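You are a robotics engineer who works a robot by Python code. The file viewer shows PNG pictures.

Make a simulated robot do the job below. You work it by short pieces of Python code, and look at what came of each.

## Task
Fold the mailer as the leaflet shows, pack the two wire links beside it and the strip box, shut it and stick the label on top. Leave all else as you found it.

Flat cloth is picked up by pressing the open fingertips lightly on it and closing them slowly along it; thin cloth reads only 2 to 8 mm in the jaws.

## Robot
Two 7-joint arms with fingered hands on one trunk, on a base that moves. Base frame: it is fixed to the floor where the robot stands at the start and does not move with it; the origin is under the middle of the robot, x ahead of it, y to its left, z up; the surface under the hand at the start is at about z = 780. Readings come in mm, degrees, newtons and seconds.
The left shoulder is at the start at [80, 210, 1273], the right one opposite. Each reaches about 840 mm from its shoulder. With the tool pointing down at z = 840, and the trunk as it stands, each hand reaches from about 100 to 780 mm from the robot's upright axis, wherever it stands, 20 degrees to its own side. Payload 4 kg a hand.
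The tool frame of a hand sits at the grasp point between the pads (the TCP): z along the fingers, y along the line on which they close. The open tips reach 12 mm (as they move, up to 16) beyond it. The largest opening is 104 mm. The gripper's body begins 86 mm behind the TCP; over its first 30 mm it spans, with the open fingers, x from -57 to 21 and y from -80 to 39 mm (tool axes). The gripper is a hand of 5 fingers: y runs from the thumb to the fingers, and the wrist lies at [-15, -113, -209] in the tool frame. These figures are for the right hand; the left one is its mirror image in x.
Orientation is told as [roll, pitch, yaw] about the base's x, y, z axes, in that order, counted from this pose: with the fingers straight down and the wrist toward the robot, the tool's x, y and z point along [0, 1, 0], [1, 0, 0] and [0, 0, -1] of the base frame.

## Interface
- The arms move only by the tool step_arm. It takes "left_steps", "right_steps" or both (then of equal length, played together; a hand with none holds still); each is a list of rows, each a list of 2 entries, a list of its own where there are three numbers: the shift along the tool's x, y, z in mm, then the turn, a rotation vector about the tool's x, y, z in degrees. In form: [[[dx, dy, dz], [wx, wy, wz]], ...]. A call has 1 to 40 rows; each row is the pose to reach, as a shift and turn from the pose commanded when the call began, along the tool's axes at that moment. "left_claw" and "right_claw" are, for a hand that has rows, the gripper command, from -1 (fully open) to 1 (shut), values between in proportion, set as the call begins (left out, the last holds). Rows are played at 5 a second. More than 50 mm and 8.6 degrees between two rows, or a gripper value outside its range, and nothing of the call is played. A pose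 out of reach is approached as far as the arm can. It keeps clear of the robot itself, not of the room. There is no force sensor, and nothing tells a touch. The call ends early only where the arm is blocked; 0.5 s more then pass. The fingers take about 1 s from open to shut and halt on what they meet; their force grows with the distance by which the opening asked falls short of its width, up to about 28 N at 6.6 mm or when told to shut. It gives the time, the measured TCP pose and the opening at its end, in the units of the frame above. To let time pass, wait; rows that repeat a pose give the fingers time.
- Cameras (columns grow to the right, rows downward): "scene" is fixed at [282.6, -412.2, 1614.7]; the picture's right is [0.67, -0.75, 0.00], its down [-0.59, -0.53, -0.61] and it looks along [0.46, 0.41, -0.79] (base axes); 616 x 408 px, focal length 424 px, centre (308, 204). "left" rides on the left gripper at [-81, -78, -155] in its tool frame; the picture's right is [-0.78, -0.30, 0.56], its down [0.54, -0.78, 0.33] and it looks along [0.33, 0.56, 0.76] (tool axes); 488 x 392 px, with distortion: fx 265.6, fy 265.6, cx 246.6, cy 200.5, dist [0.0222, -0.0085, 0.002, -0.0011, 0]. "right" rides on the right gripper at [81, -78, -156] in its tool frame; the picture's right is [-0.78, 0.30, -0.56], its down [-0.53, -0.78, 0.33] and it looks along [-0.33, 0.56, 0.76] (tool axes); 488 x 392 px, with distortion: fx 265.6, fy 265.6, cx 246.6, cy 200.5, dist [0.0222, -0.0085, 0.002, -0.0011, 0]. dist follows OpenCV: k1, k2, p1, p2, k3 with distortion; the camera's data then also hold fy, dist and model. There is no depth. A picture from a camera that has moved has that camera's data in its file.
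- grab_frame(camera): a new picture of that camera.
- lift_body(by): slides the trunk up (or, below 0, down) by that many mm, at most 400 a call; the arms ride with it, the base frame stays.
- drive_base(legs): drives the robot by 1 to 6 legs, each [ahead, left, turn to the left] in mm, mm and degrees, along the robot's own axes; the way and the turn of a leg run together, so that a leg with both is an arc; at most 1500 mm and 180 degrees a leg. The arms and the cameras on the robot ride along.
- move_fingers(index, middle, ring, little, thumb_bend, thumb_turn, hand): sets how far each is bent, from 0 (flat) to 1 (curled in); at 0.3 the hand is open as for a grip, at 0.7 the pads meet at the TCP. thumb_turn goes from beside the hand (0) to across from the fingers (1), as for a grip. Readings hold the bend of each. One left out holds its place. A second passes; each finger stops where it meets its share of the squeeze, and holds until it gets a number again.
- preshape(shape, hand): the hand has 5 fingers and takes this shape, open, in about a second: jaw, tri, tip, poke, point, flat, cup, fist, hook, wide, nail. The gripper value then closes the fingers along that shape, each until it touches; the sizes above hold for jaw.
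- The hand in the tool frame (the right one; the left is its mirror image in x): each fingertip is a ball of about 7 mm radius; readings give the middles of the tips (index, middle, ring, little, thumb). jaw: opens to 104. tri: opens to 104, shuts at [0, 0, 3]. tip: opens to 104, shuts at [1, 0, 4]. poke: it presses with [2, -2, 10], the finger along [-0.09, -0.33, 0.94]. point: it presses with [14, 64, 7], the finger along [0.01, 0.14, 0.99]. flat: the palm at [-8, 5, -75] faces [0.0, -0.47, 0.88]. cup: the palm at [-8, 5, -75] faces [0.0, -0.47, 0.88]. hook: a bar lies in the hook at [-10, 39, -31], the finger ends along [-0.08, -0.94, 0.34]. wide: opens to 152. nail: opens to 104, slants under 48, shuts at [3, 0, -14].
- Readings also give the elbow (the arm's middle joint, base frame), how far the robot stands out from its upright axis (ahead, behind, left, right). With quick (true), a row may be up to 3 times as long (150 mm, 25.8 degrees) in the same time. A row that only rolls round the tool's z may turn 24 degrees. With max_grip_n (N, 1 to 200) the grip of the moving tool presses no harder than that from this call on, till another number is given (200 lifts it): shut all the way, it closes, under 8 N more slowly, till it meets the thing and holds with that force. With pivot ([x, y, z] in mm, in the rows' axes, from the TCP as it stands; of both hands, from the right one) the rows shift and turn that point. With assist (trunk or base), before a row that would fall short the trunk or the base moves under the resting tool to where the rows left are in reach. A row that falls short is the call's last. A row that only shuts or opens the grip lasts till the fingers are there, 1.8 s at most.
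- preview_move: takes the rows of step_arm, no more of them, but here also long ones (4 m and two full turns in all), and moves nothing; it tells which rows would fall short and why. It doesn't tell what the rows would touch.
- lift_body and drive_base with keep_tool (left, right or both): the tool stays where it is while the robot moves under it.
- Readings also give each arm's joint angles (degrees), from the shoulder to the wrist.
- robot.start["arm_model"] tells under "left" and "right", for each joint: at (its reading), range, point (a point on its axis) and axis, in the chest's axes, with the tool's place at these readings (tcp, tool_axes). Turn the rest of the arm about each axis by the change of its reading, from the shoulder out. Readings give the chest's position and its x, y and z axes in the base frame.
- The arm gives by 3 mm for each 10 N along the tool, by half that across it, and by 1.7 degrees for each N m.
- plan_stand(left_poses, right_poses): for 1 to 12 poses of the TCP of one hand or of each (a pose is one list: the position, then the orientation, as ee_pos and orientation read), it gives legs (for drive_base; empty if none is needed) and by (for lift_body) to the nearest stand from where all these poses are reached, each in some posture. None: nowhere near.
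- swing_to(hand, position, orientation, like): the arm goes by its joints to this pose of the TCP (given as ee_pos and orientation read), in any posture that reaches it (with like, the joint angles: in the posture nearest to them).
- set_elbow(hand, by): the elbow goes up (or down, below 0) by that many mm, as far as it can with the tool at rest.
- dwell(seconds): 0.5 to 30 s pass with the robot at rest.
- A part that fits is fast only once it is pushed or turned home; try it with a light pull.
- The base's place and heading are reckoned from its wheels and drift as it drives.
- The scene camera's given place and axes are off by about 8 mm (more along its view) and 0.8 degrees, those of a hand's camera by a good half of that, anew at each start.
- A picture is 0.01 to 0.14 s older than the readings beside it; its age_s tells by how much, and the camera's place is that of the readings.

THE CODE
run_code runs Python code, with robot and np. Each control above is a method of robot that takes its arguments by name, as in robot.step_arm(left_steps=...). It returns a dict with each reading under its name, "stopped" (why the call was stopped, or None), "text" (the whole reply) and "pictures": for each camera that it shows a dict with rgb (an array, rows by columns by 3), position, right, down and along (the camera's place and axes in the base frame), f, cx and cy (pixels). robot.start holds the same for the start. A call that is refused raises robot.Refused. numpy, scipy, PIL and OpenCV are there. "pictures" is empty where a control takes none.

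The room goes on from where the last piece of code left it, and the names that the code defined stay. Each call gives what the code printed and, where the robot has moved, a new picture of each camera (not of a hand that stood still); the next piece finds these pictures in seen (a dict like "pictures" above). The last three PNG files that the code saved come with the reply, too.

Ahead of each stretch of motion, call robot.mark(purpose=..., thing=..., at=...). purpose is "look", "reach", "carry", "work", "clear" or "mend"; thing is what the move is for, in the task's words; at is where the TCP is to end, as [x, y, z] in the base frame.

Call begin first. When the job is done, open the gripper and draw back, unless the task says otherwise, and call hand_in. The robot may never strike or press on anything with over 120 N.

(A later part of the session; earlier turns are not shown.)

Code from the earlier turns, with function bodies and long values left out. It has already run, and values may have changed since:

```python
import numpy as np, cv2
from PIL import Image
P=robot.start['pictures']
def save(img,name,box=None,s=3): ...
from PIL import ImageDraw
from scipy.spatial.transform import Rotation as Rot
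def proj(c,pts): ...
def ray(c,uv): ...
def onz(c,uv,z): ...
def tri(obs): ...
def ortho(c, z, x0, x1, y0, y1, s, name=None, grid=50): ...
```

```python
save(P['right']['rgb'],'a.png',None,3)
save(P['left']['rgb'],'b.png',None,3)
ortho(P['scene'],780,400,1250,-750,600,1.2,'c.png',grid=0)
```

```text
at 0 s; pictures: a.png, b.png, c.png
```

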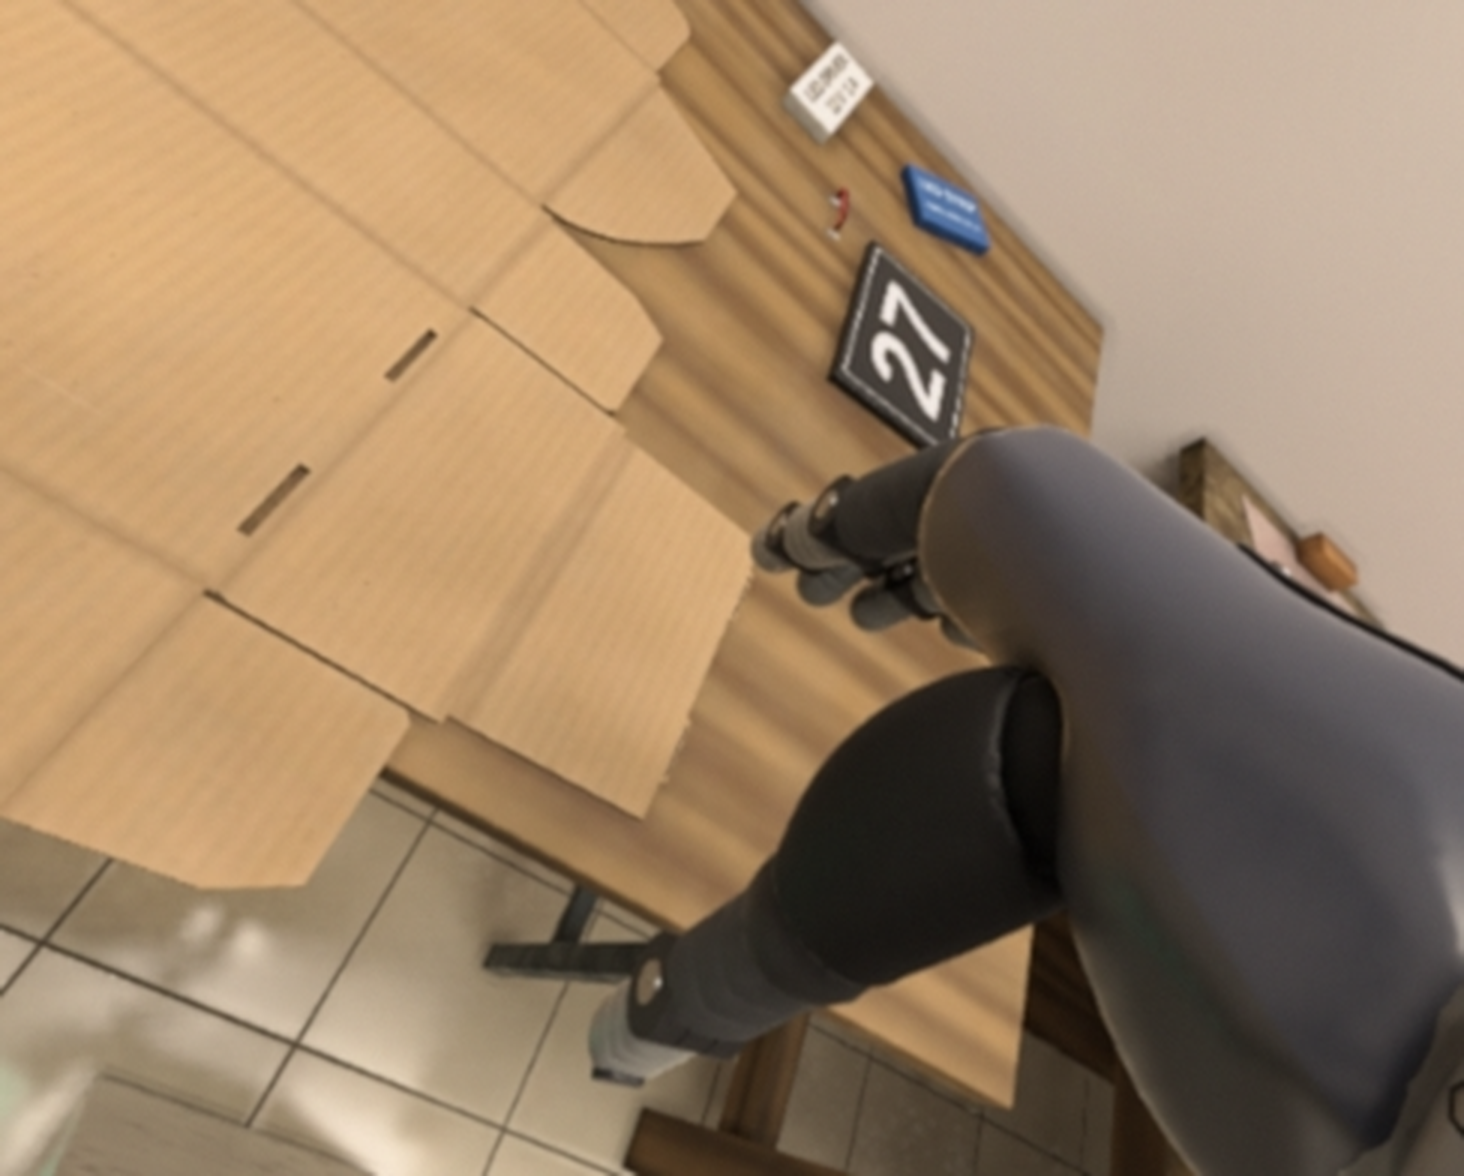

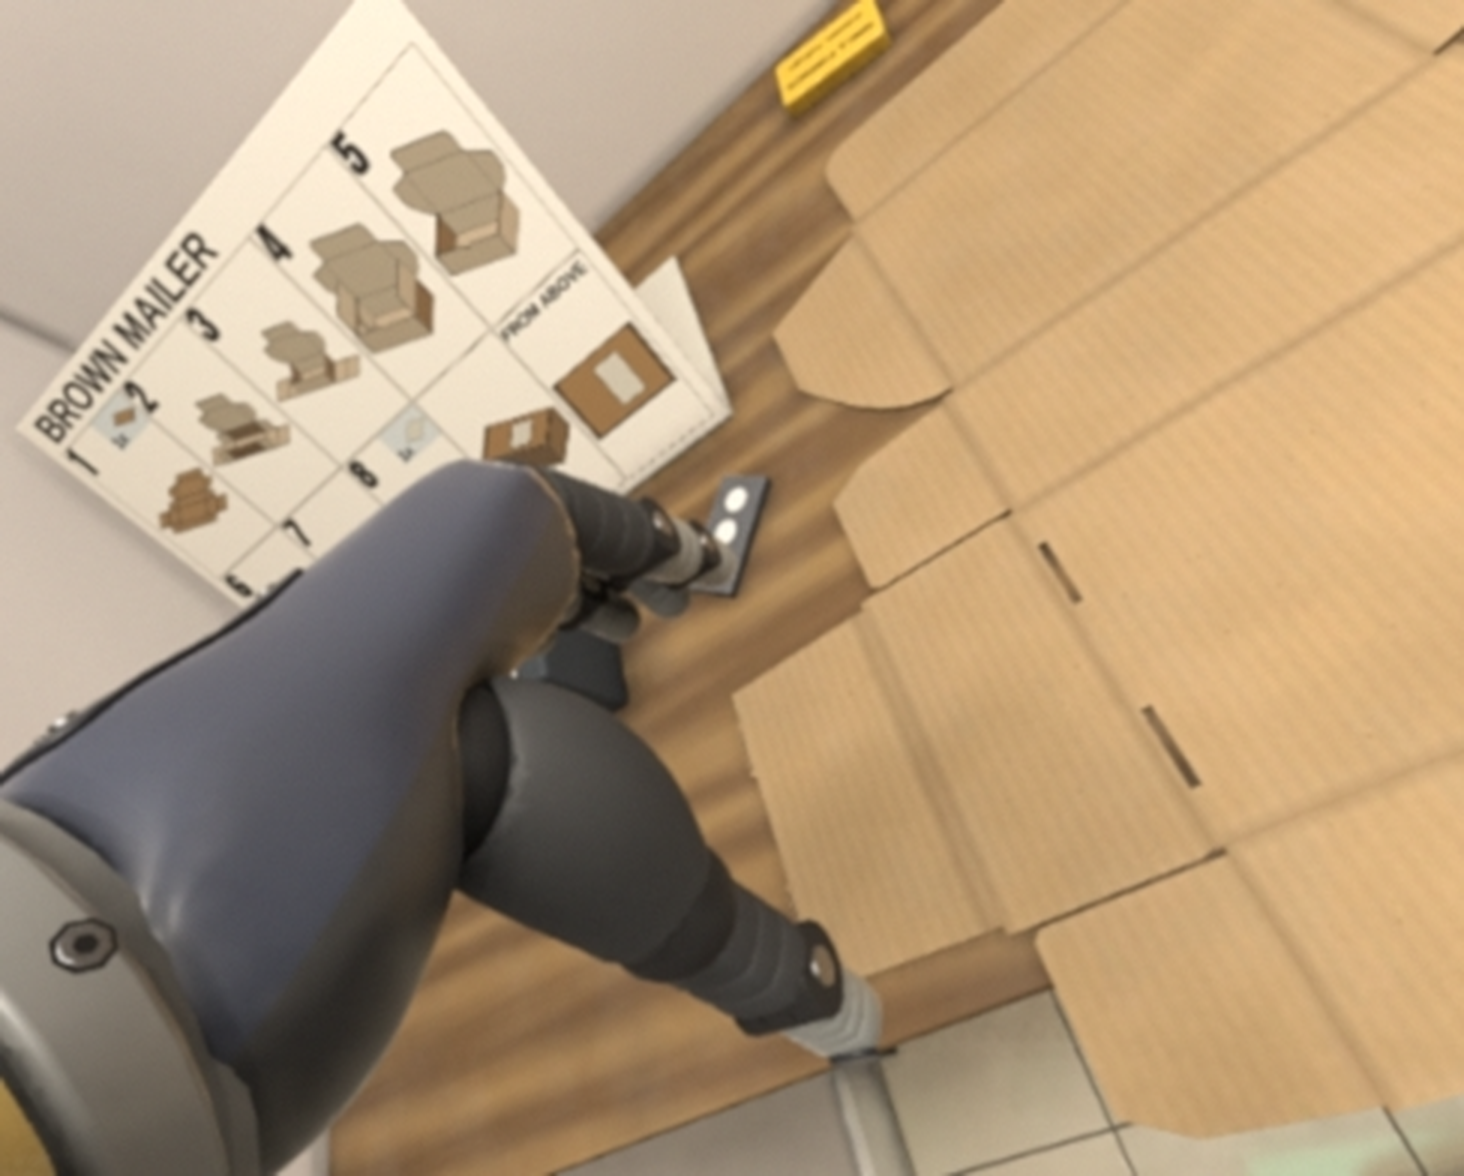

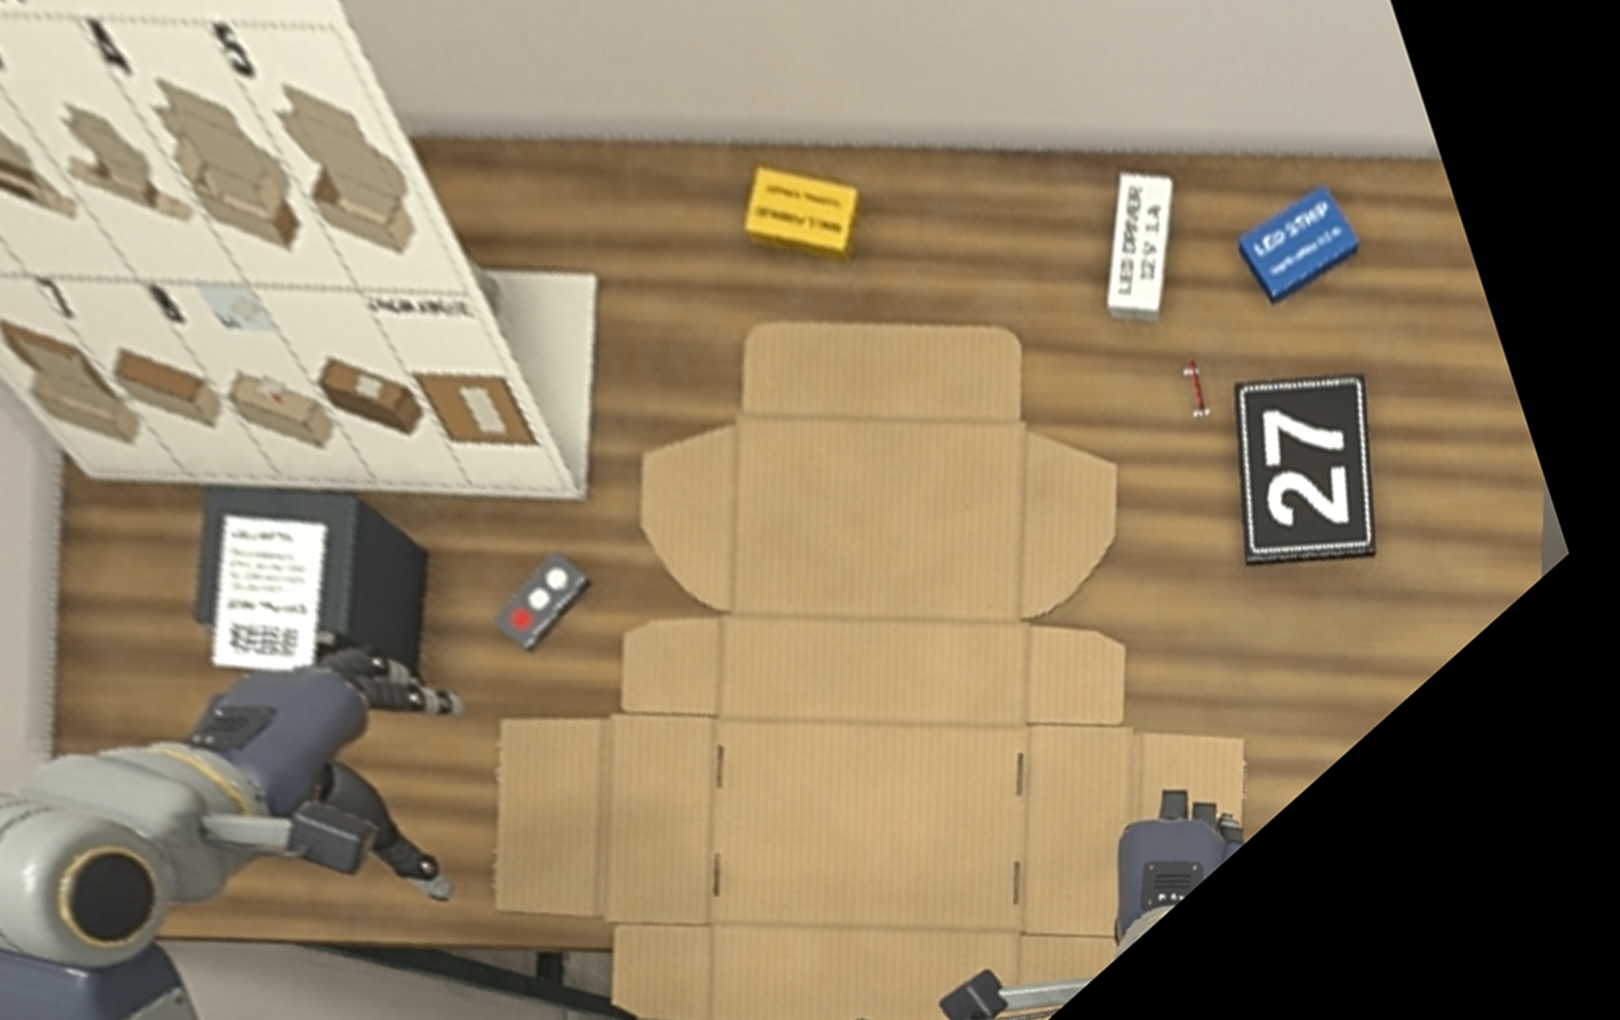

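```python
def tile(items,name,cols=2):
    ims=[]
    for img,box,s in items:
        im=Image.fromarray(img).crop(box); ims.append(im.resize((int(im.width*s),int(im.height*s)),Image.LANCZOS))
    w=max(i.width for i in ims);h=max(i.height for i in ims)
    rows=(len(ims)+cols-1)//cols
    out=Image.new('RGB',(w*cols,h*rows))
    for k,i in enumerate(ims): out.paste(i,((k%cols)*w,(k//cols)*h))
    out.save(name)
tile([(P['right']['rgb'],(185,315,245,375),9),(P['right']['rgb'],(240,155,300,215),9),(P['left']['rgb'],(250,305,310,365),9),(P['left']['rgb'],(195,155,255,215),9),(P['scene']['rgb'],(155,190,195,230),13.5),(P['scene']['rgb'],(195,155,235,195),13.5)],'a.png',3)
for z in (0,150,250,350): print(z,onz(P['right'],(33,358),z),onz(P['right'],(120,390),z))
print(onz(P['right'],(163,320),0),onz(P['right'],(212,372),0),onz(P['right'],(212,372),450))
save(P['scene']['rgb'],'b.png',(0,200,260,408),5)
```

```text
0 [ 258.1858067  -322.93061231    0.        ] [ 247.75077338 -600.80715483    0.        ]
150 [ 272.29530152 -319.66143777  150.        ] [ 263.27987187 -559.73507681  150.        ]
250 [ 281.70163141 -317.48198808  250.        ] [ 273.6326042  -532.35369146  250.        ]
350 [ 291.10796129 -315.30253838  350.        ] [ 283.98533652 -504.97230611  350.        ]
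[ 479.27099603 -634.05695238    0.        ] [ 382.86193    -904.77435704    0.        ] [ 374.30681618 -657.50112951  450.        ]
at 0 s; pictures: a.png, b.png
```

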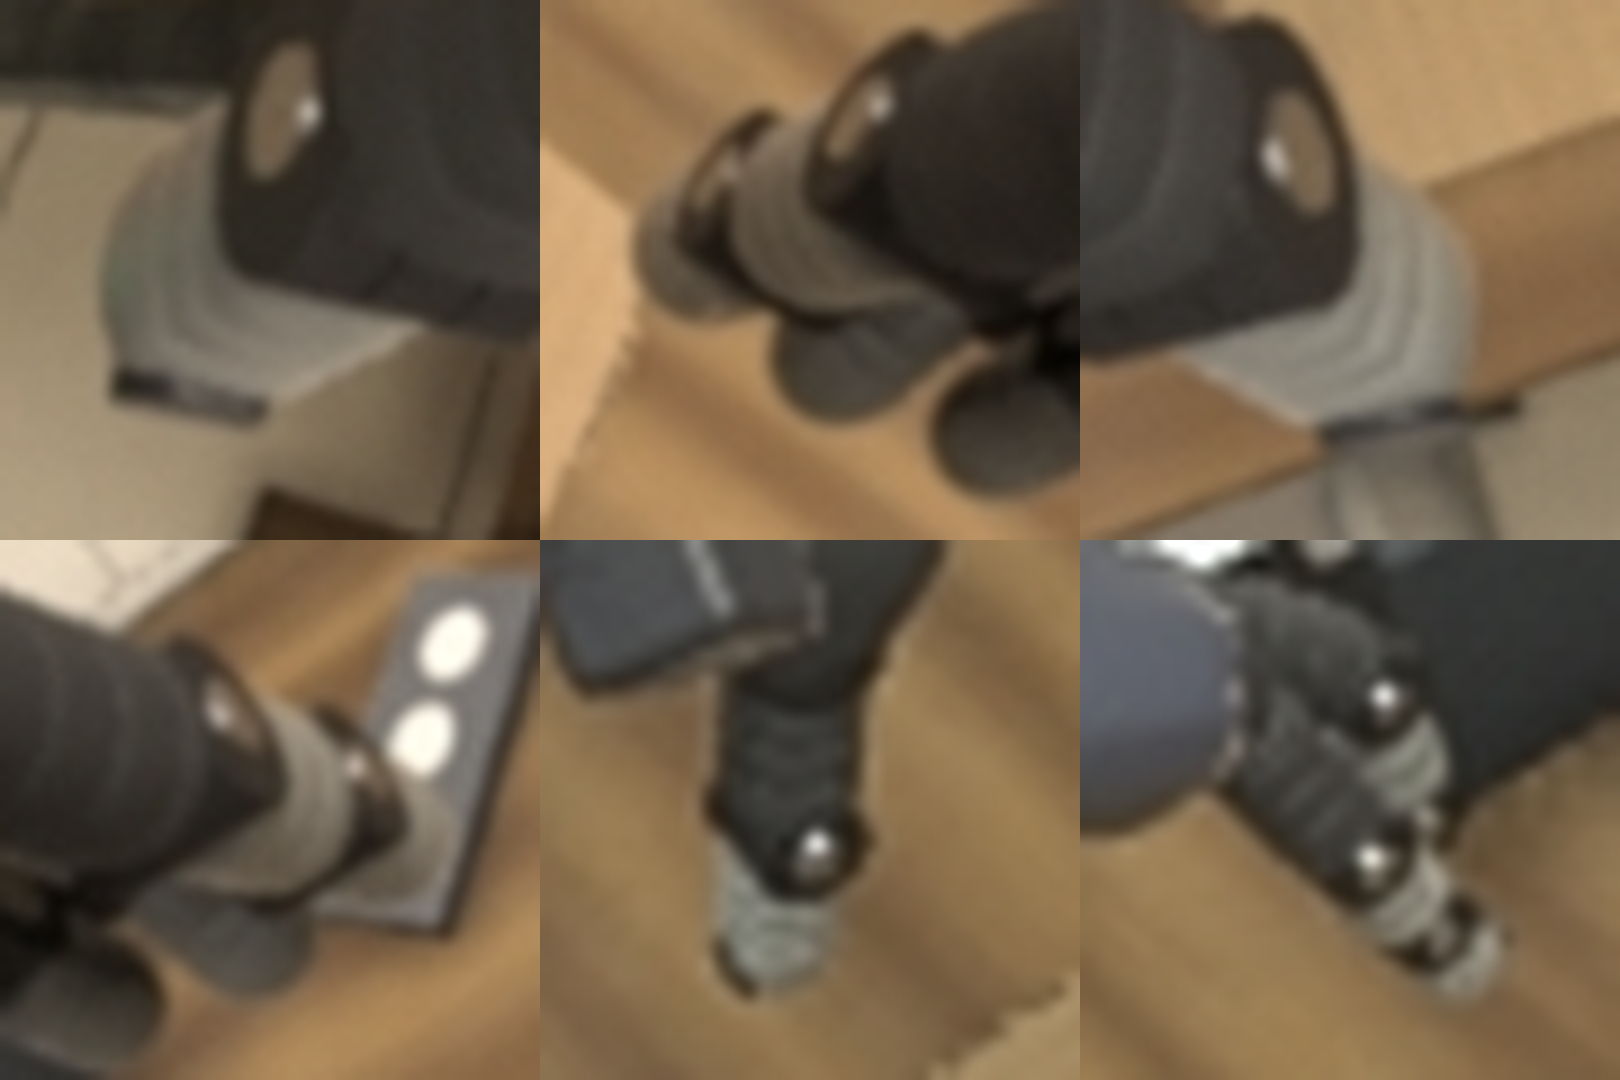

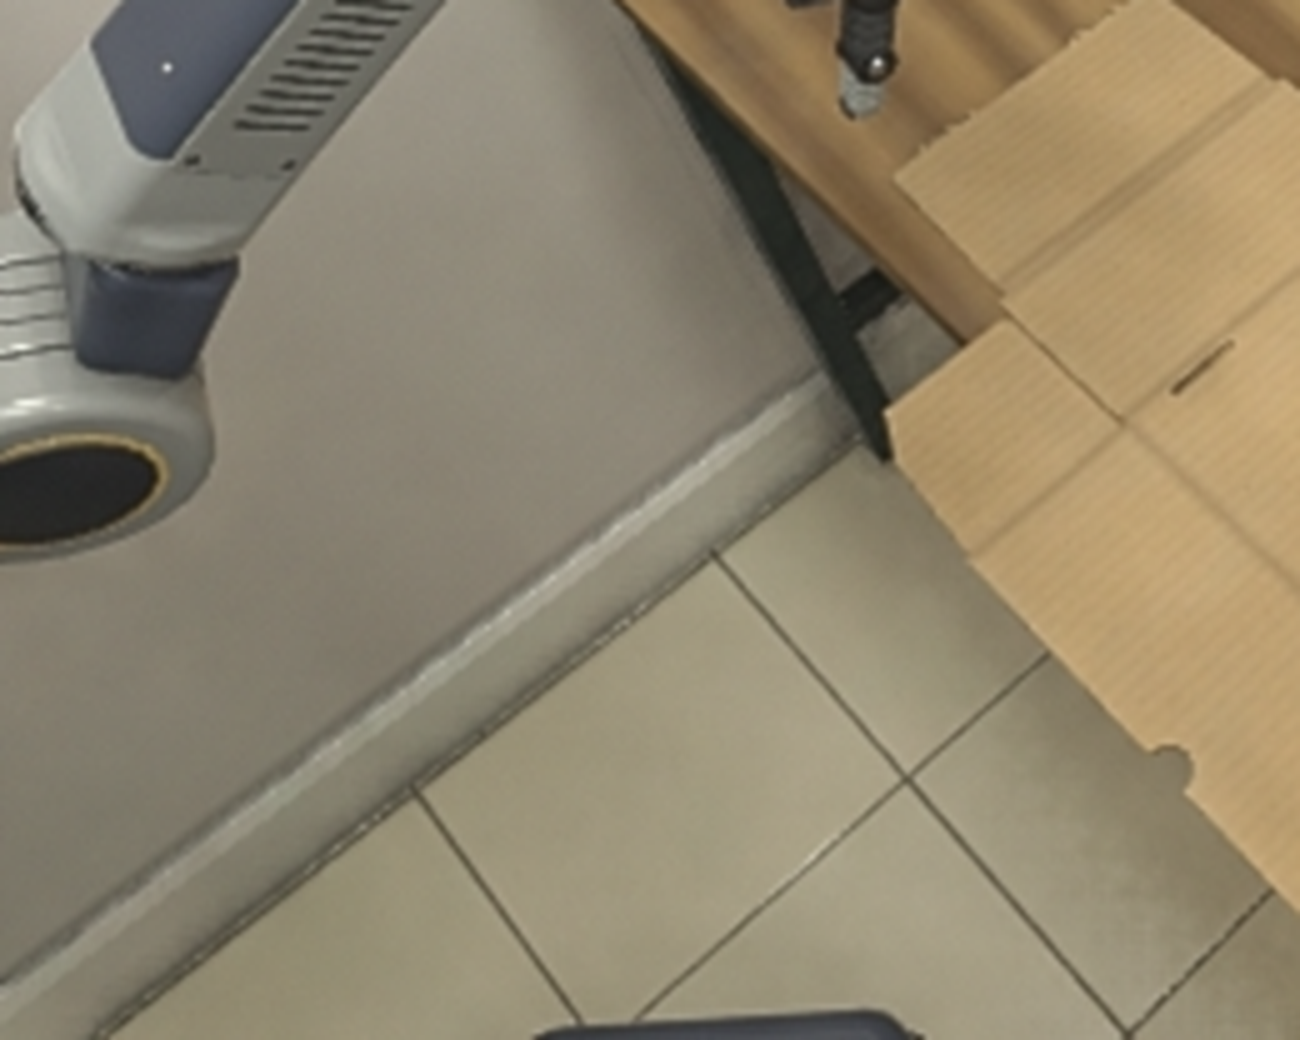

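```python
save(P['right']['rgb'],'a.png',(0,270,330,392),5)
R0=np.array([[0,1,0],[1,0,0],[0,0,-1.]]).T
def RPY(r,p,y): return Rot.from_euler('xyz',[r,p,y],degrees=True).as_matrix()@R0
def toRPY(R): return Rot.from_matrix(R@R0.T).as_euler('xyz',degrees=True)
def rv(axis,deg):
    a=np.array(axis,float); return Rot.from_rotvec(a/np.linalg.norm(a)*np.radians(deg)).as_matrix()
AM=robot.start['arm_model']
def fk(hand,q):
    m=AM[hand];R=np.eye(3);t=np.zeros(3);pts=[];axs=[]
    for i in range(7):
        a=np.array(m['axis'][i]);p=np.array(m['point'][i])
        pts.append(R@p+t);axs.append(R@a)
        Ri=rv(a,q[i]-m['at'][i]); t=t+R@(p-Ri@p); R=R@Ri
    return R@np.array(m['tcp'])+t, R@np.array(m['tool_axes']).T, np.array(pts), np.array(axs)
def ik(hand,p,R,q0,chest=(2.4,-0.4,1273.2),head=0,it=150):
    Rc=rv([0,0,1],head) ; pc=Rc.T@(np.array(p,float)-np.array(chest)); Rt=Rc.T@R
    q=np.array(q0,float);lim=np.array(AM[hand]['range'])
    for k in range(it):
        tp,tR,pts,axs=fk(hand,q)
        e=np.r_[pc-tp,200*Rot.from_matrix(Rt@tR.T).as_rotvec()]
        if np.linalg.norm(e)<0.3: break
        J=np.vstack([np.cross(axs,tp-pts).T,200*axs.T])
        mid=lim.mean(1);half=(lim[:,1]-lim[:,0])/2
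        w=1/(1+20*np.abs((q-mid)/half)**8)
        Jw=J*w
        dq=w*(Jw.T@np.linalg.solve(Jw@Jw.T+100*np.eye(6),e))
        dq=np.degrees(dq); dq*=min(1,10/np.abs(dq).max())
        q=np.clip(q+dq,lim[:,0]+2,lim[:,1]-2)
    W=pts@Rc.T+np.array(chest)
    return q,np.linalg.norm(e),W[3],W[5]
for h in ('left','right'):
    print(fk(h,AM[h]['at'])[0]+np.array(robot.start['chest position']),robot.start[h+'_ee_pos'])
print(robot.plan_stand(right_poses=[[1045,-480,800,0,0,0]]))
print(robot.plan_stand(right_poses=[[810,-320,810]+list(toRPY(rv([1,0,0],35)@RPY(0,0,90)))]))
```

```text
[507.8  82.8 989.9] [509.3, 81.7, 988.4]
[ 437.1 -379.2  947.9] [439.3, -379.9, 945.3]
{'stopped': None, 'text': 'legs: [[375.0, 0.0, 0.0], [0.0, 0.0, 15.0]]\nby: -200.0', 'legs': [[375.0, 0.0, 0.0], [0.0, 0.0, 15.0]], 'by': -200.0, 'pictures': {}}
{'stopped': None, 'text': 'legs: [[375.0, 0.0, 0.0], [0.0, 0.0, 15.0]]\nby: -300.0', 'legs': [[375.0, 0.0, 0.0], [0.0, 0.0, 15.0]], 'by': -300.0, 'pictures': {}}
at 0 s; pictures: scene, a.png
```

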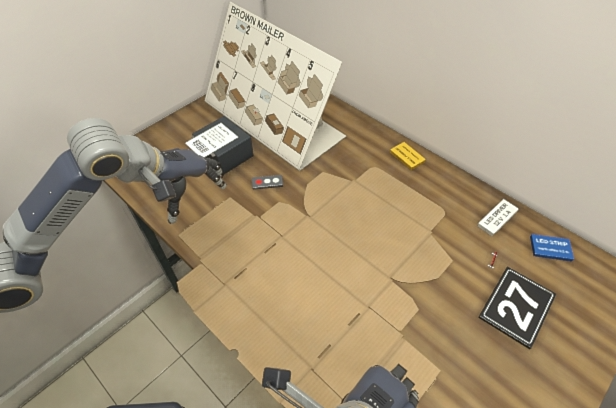

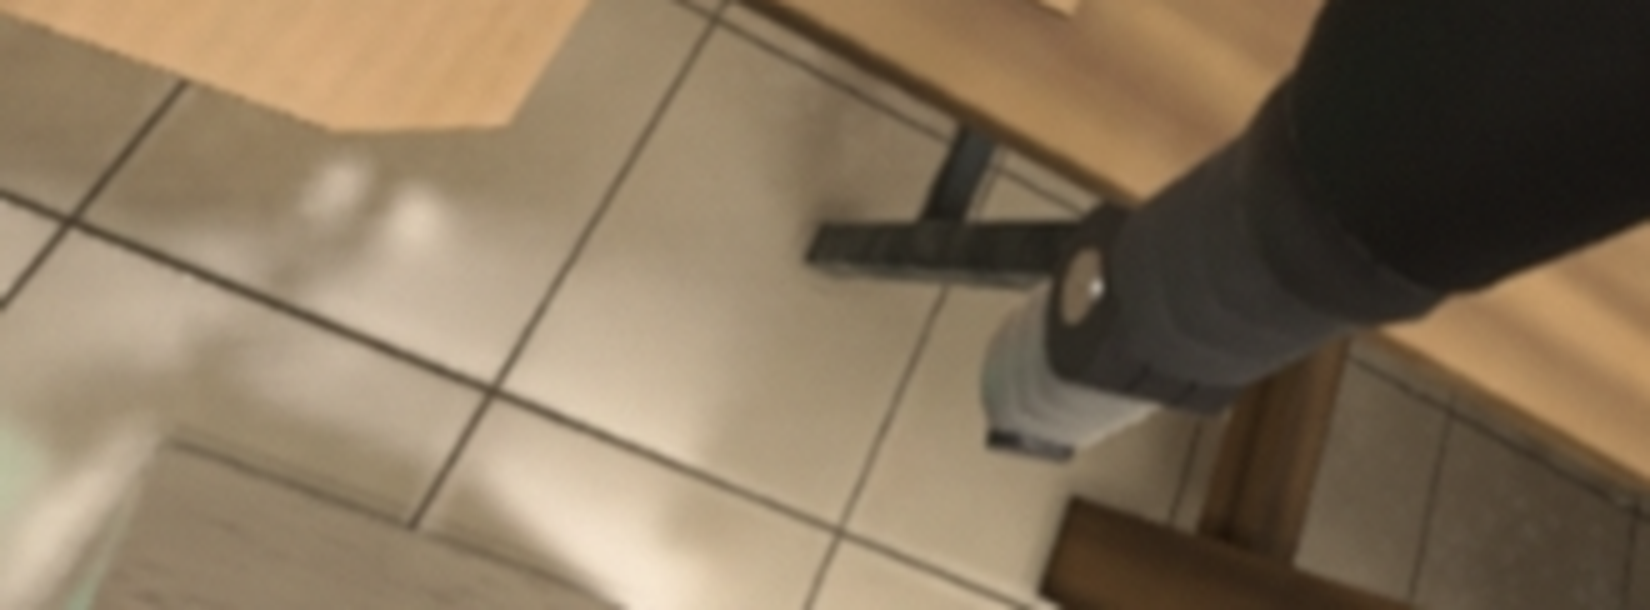

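```python
from scipy.spatial.transform import Slerp
S=dict(robot.start)
CMD={h:(np.array(S[h+'_ee_pos'],float),RPY(*S[h+'_orientation'])) for h in ('left','right')}
LOG=[]
def meas(h): return np.array(S[h+'_ee_pos'],float),RPY(*S[h+'_orientation'])
def upd(r):
    for k,v in r.items():
        if k not in('pictures',): S[k]=v
    if r.get('stopped'): print('STOPPED',r['stopped'])
    return r
def sync(*hs):
    for h in hs or ('left','right'): CMD[h]=meas(h)
def torows(h,poses):
    p0,Rr=CMD[h]
    return [[[float(x) for x in Rr.T@(np.array(p)-p0)],[float(x) for x in Rot.from_matrix(Rr.T@R).as_rotvec(degrees=True)]] for p,R in poses]
def ang(Ra,Rb): return np.degrees(np.linalg.norm(Rot.from_matrix(Ra.T@Rb).as_rotvec()))
def path(h,wps,v=40,w=7,n=None,start=None,rnd=25,ease=True):
    """smooth path from the commanded pose through waypoints [(p,R)]; v mm and w deg per row at most"""
    W=[start or CMD[h]]+[(np.array(p,float),R) for p,R in wps]
    ps=[W[0][0]];qs=[Rot.from_matrix(W[0][1]).as_quat()]
    for (pa,Ra),(pb,Rb) in zip(W[:-1],W[1:]):
        c=max(np.linalg.norm(pb-pa)/v,ang(Ra,Rb)/w); m=max(1,int(round(c*40)))
        sl=Slerp([0,1],Rot.from_matrix([Ra,Rb]))
        for t in np.linspace(0,1,m+1)[1:]:
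            ps.append(pa+(pb-pa)*t);q=sl(t).as_quat()
            qs.append(q if q@qs[-1]>0 else -q)
    ps=np.array(ps);qs=np.array(qs);N=len(ps)
    if len(wps)>1 and rnd:
        k=int(min(rnd/v*40,(N-1)//3))
        if k>0:
            def sm(a):
                b=np.vstack([2*a[0]-a[k:0:-1],a,2*a[-1]-a[-2:-k-2:-1]]);ker=np.ones(2*k+1)/(2*k+1)
                return np.stack([np.convolve(b[:,i],ker,'valid') for i in range(a.shape[1])],1)
            ps=sm(ps);qs=sm(qs)
    nmin=max(1,int(np.ceil((N-1)/40*(1.2 if ease else 1))))
    n=max(n or 0,nmin)
    t=np.arange(1,n+1)/n
    if ease: t=t-0.2*np.sin(2*np.pi*t)/(2*np.pi)
    out=[]
    for x in t*(N-1):
        i=min(int(x),N-2);f=x-i
        out.append((ps[i]*(1-f)+ps[i+1]*f,Rot.from_quat(qs[i]*(1-f)+qs[i+1]*f).as_matrix()))
    return out
def status():
    for h in ('left','right'):
        p,R=meas(h)
        print(h,p,np.round(toRPY(R),1),'err',np.round(p-CMD[h][0],1),'dang',np.round(Rot.from_matrix(R@CMD[h][1].T).as_rotvec(degrees=True),1),'gap',S[h+'_finger_gap'],'q',S[h+'_joint angles'],'elb',S[h+'_elbow'])
    print('t',S['clock'],'chest',S['chest position'],S['robot x, y, heading'])
def play(left=None,right=None,lc=None,rc=None,**kw):
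    n=max(len(left or []),len(right or []))
    if left: left=left+[left[-1]]*(n-len(left))
    if right: right=right+[right[-1]]*(n-len(right))
    for i in range(0,n,40):
        a=dict(kw)
        if left:
            a['left_steps']=torows('left',left[i:i+40])
            if lc is not None: a['left_claw']=lc
        if right:
            a['right_steps']=torows('right',right[i:i+40])
            if rc is not None: a['right_claw']=rc
        r=upd(robot.step_arm(**a))
        if r['stopped']:
            print(r['text'][:600])
            for h,x in (('left',left),('right',right)):
                if x: sync(h)
            return False
        if left: CMD['left']=left[i:i+40][-1]
        if right: CMD['right']=right[i:i+40][-1]
    return True
def both(lw,rw,**k):
    a=path('left',lw,**k);b=path('right',rw,**k);n=max(len(a),len(b))
    return dict(left=path('left',lw,n=n,**k),right=path('right',rw,n=n,**k))
def preview(left=None,right=None):
    a={}
    n=max(len(left or []),len(right or []))
    st=max(1,int(np.ceil(n/40)))
    for h,x in (('left',left),('right',right)):
        if x:
            x=x+[x[-1]]*(n-len(x)); x=x[::-1][::st][::-1]
            a[h+'_steps']=torows(h,x)
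    print(robot.preview_move(**a)['text'])
def tips(h):
    p,R=meas(h); return p+np.array(S[h+'_fingertips'])@R.T
def snap(*cams,tag=''):
    out={}
    for c in cams or ('scene','left','right'):
        r=robot.grab_frame(camera=c); pic=r['pictures'][c]
        pic=dict(pic); pic['cam']=c; pic['tag']=tag; pic['S']={k:v for k,v in S.items() if k not in('pictures','arm_model','text')}
        LOG.append(pic); out[c]=pic
    return out
for c in P:
    pic=dict(P[c]);pic['cam']=c;pic['tag']='start';pic['S']={k:v for k,v in S.items() if k not in('pictures','arm_model','text')};LOG.append(pic)
np.set_printoptions(suppress=True,precision=2,linewidth=160)
mv=both([((605,-120,830),RPY(0,0,-30))],[((310,-215,830),RPY(0,-28,15))])
preview(**mv)
robot.mark(purpose='reach',thing='mailer front wall',at=[310,-215,830])
upd(robot.preshape(shape='flat',hand='right'))
print(S['right_fingertips'],S['right_bend'])
c0=snap('right',tag='flat0')
save(c0['right']['rgb'],'a.png',None,2.5)
```

```text
every row is in reach
left fingertips at the last pose, as now bent (base frame): [[651.0, -154.0, 827.0], [661.0, -139.0, 826.0], [670.0, -125.0, 830.0], [675.0, -111.0, 849.0], [553.0, -90.0, 828.0]]
right fingertips at the last pose, as now bent (base frame): [[358.0, -195.0, 856.0], [364.0, -211.0, 855.0], [366.0, -228.0, 859.0], [360.0, -245.0, 875.0], [259.0, -228.0, 801.0]]
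[[11.6, 95.8, -23.4], [-10.6, 102.2, -15.6], [-31.8, 93.8, -20.5], [-54.2, 72.4, -31.8], [48.5, 51.5, -44.0]] [0.0, 0.03, 0.03, 0.05, 0.33, 0.14]
at 1 s; pictures: scene, right, a.png
```

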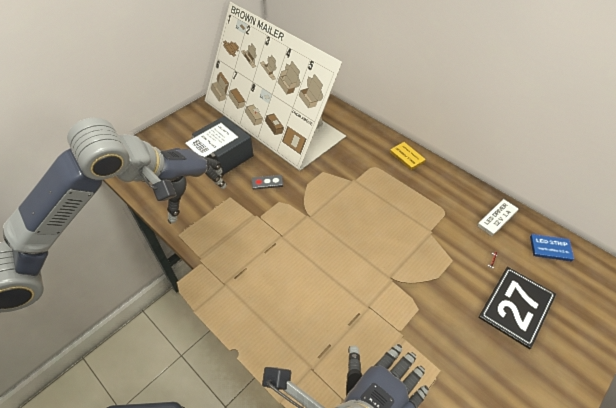

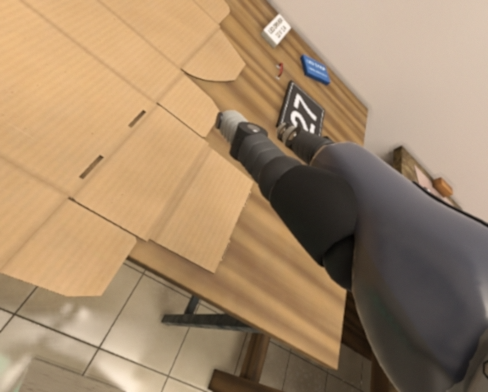

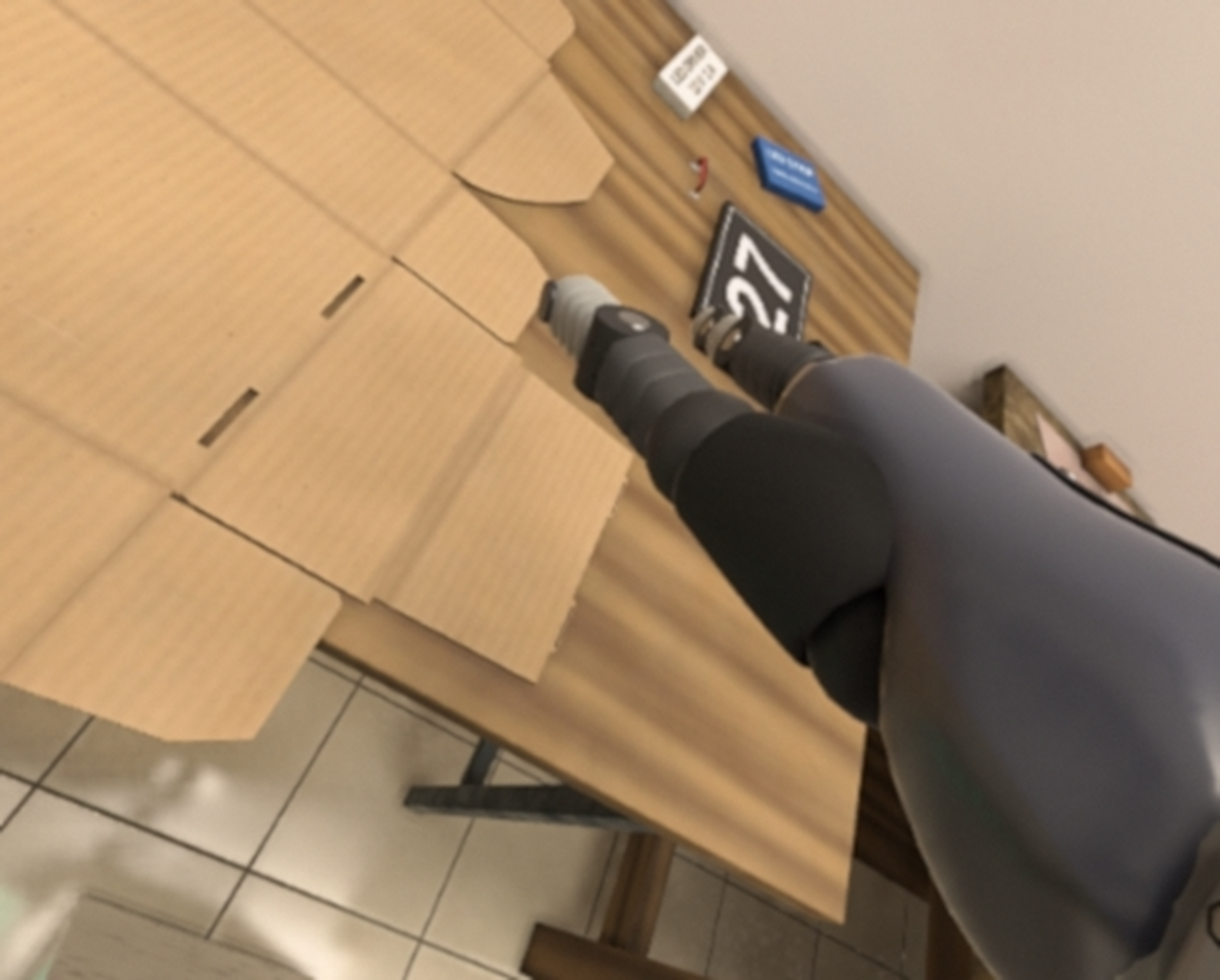

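```python
robot.mark(purpose='reach',thing='mailer base and front wall',at=[605,-120,830])
play(**mv,lc=1)
status();print(S['left_fingertips'])
c1=snap(tag='above')
save(c1['scene']['rgb'],'a.png',None,2.5)
save(c1['right']['rgb'],'b.png',None,2.5)
save(c1['left']['rgb'],'c.png',None,2.5)
```

```text
left [ 604.1 -120.4  829.3] [  0.3  -0.1 -30. ] err [-0.9 -0.4 -0.7] dang [ 0.2 -0.2  0. ] gap 18.3 q [-26.7, 46.5, -12.6, 37.7, 5.4, -46.6, 5.9] elb [263.9, 122.9, 1051.9]
right [ 308.7 -214.6  831.5] [ -0.1 -28.1  15.2] err [-1.3  0.4  1.5] dang [-0.1 -0.1  0.2] gap 96.0 q [17.9, -42.6, 12.2, 107.8, 88.1, -41.4, -98.9] elb [-124.3, -140.7, 1066.3]
t 4.5 chest [2.1, -0.1, 1273.2] [-1.8, 0.1, -0.2]
[[-5.4, 13.9, 4.4], [11.1, 15.8, 3.6], [27.2, 16.1, 0.4], [43.2, 16.6, -11.7], [-0.7, -20.5, 2.3]]
at 5 s; pictures: scene, right, left, a.png, b.png, c.png
```

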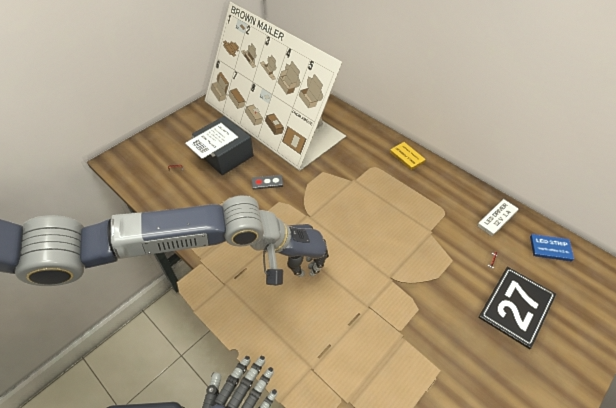

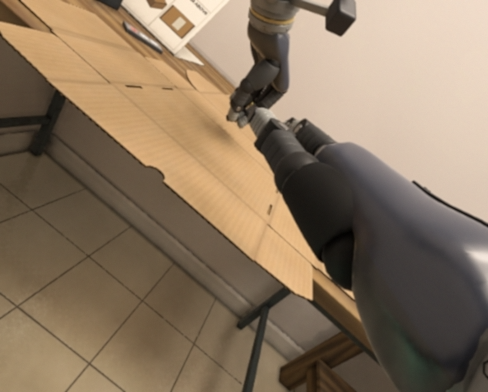

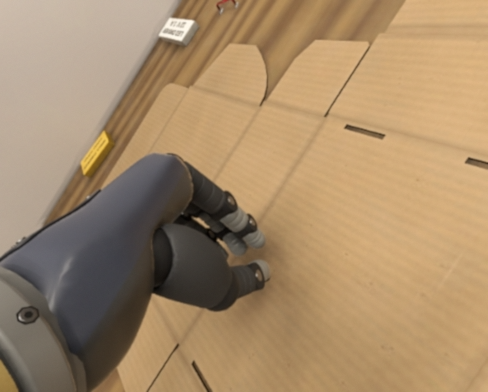

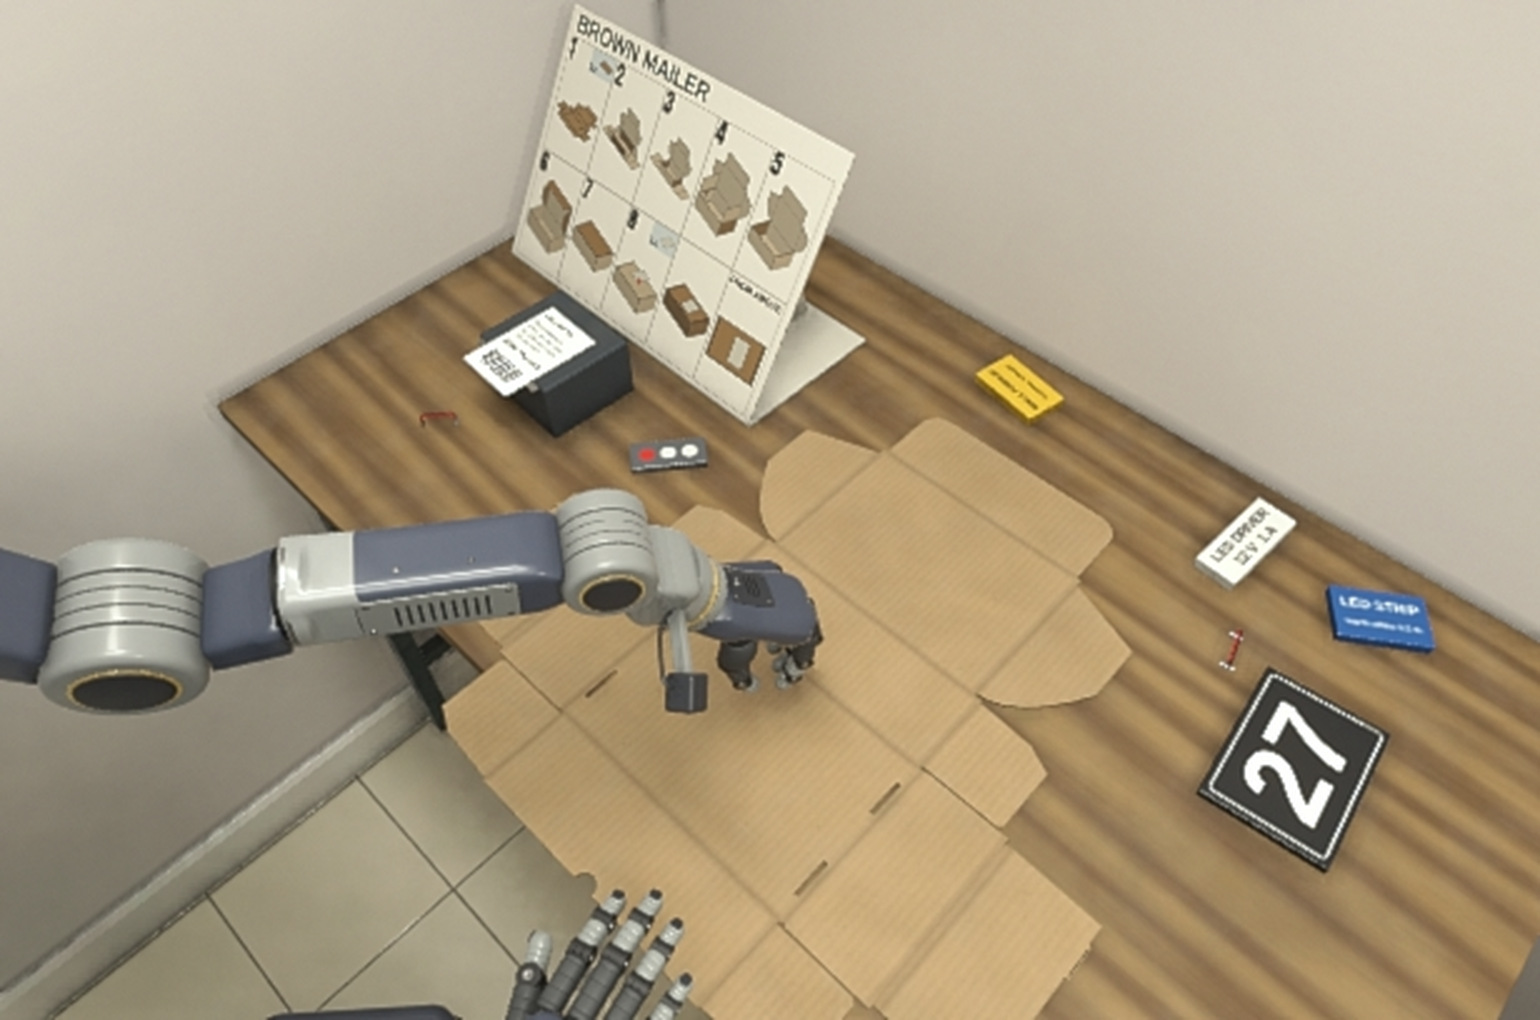

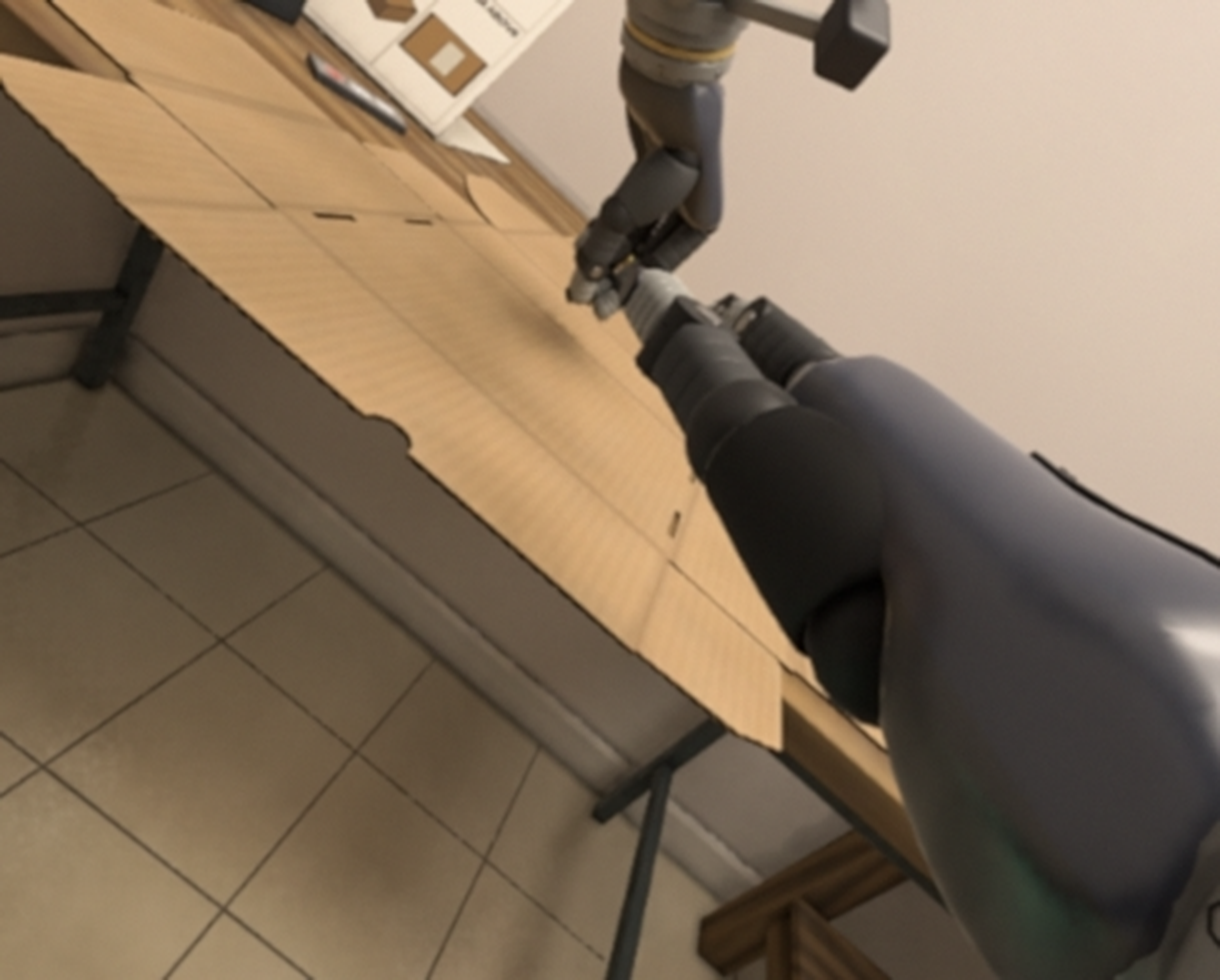

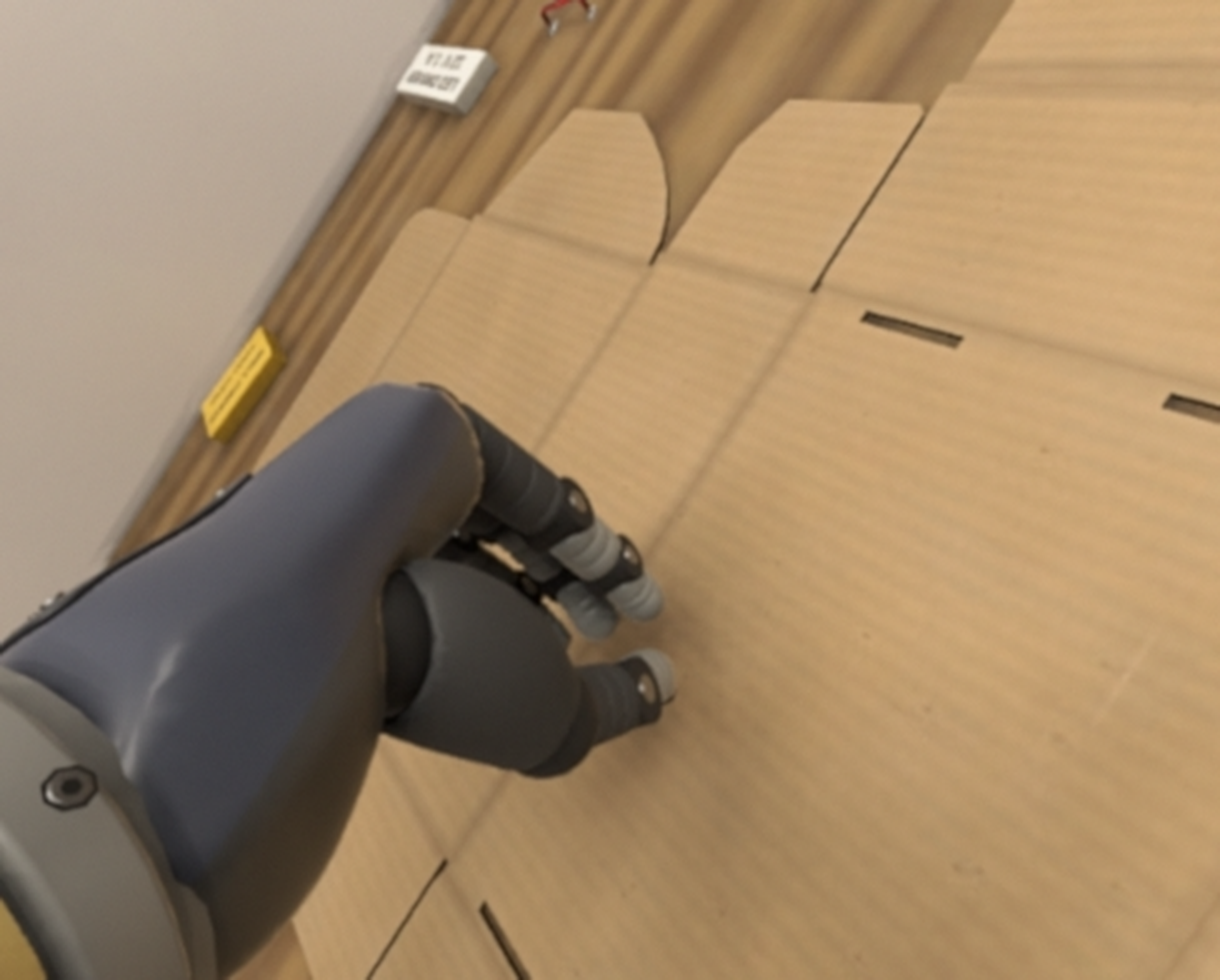

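```python
feats=np.array([(611,1),(521,3),(605,-249),(515,-247),(654,3),(480,7),(647,-256),(472,-252),(739,-6),(733,-252),(900,-15),(898,-252),
(872,64),(812,66),(722,81),(658,83),(650,183),(493,187),(654,92),(480,92),(413,90),(395,-118),(862,-330),(808,-329),(712,-337),(645,-337),(634,-437),(975,-25),(973,-243),(468,-333),(470,-433),(398,-327)],float)
def orthoarr(c,z,cx_,cy_,half,s=2):
    n=int(2*half*s); xs=cx_+half-(np.arange(n)+.5)/s; ys=cy_+half-(np.arange(n)+.5)/s
    X,Y=np.meshgrid(xs,ys,indexing='ij')
    uv=proj(c,np.stack([X,Y,np.full_like(X,z)],-1)).astype(np.float32)
    H,W=c['rgb'].shape[:2]
    ok=(uv[...,0]>0)&(uv[...,0]<W-1)&(uv[...,1]>0)&(uv[...,1]<H-1)
    return cv2.remap(c['rgb'],uv[...,0],uv[...,1],cv2.INTER_CUBIC),ok
pics=[LOG[0],LOG[1],LOG[2],c1['scene'],c1['left'],c1['right']]
print([ (p['cam'],p['tag']) for p in pics])
rowsI=[]
for blk in (range(0,16),range(16,32)):
    rr=[]
    for p in pics:
        rr.append(np.hstack([np.pad(orthoarr(p,783,*feats[i],25)[0],((1,1),(1,1),(0,0))) for i in blk]))
    rowsI.append(np.vstack(rr))
Image.fromarray(np.vstack(rowsI)).save('a.png')
print(upd(robot.dwell(seconds=0.5))['left_fingertips'],S['left_finger_gap'])
```

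```text
[('scene', 'start'), ('right', 'start'), ('left', 'start'), ('scene', 'above'), ('left', 'above'), ('right', 'above')]
[[-5.6, 5.3, 5.1], [10.1, 3.0, 3.4], [26.8, 3.9, 0.5], [43.5, 6.0, -12.3], [0.0, -5.9, 3.4]] 0.0
at 6 s; pictures: scene, a.png
```

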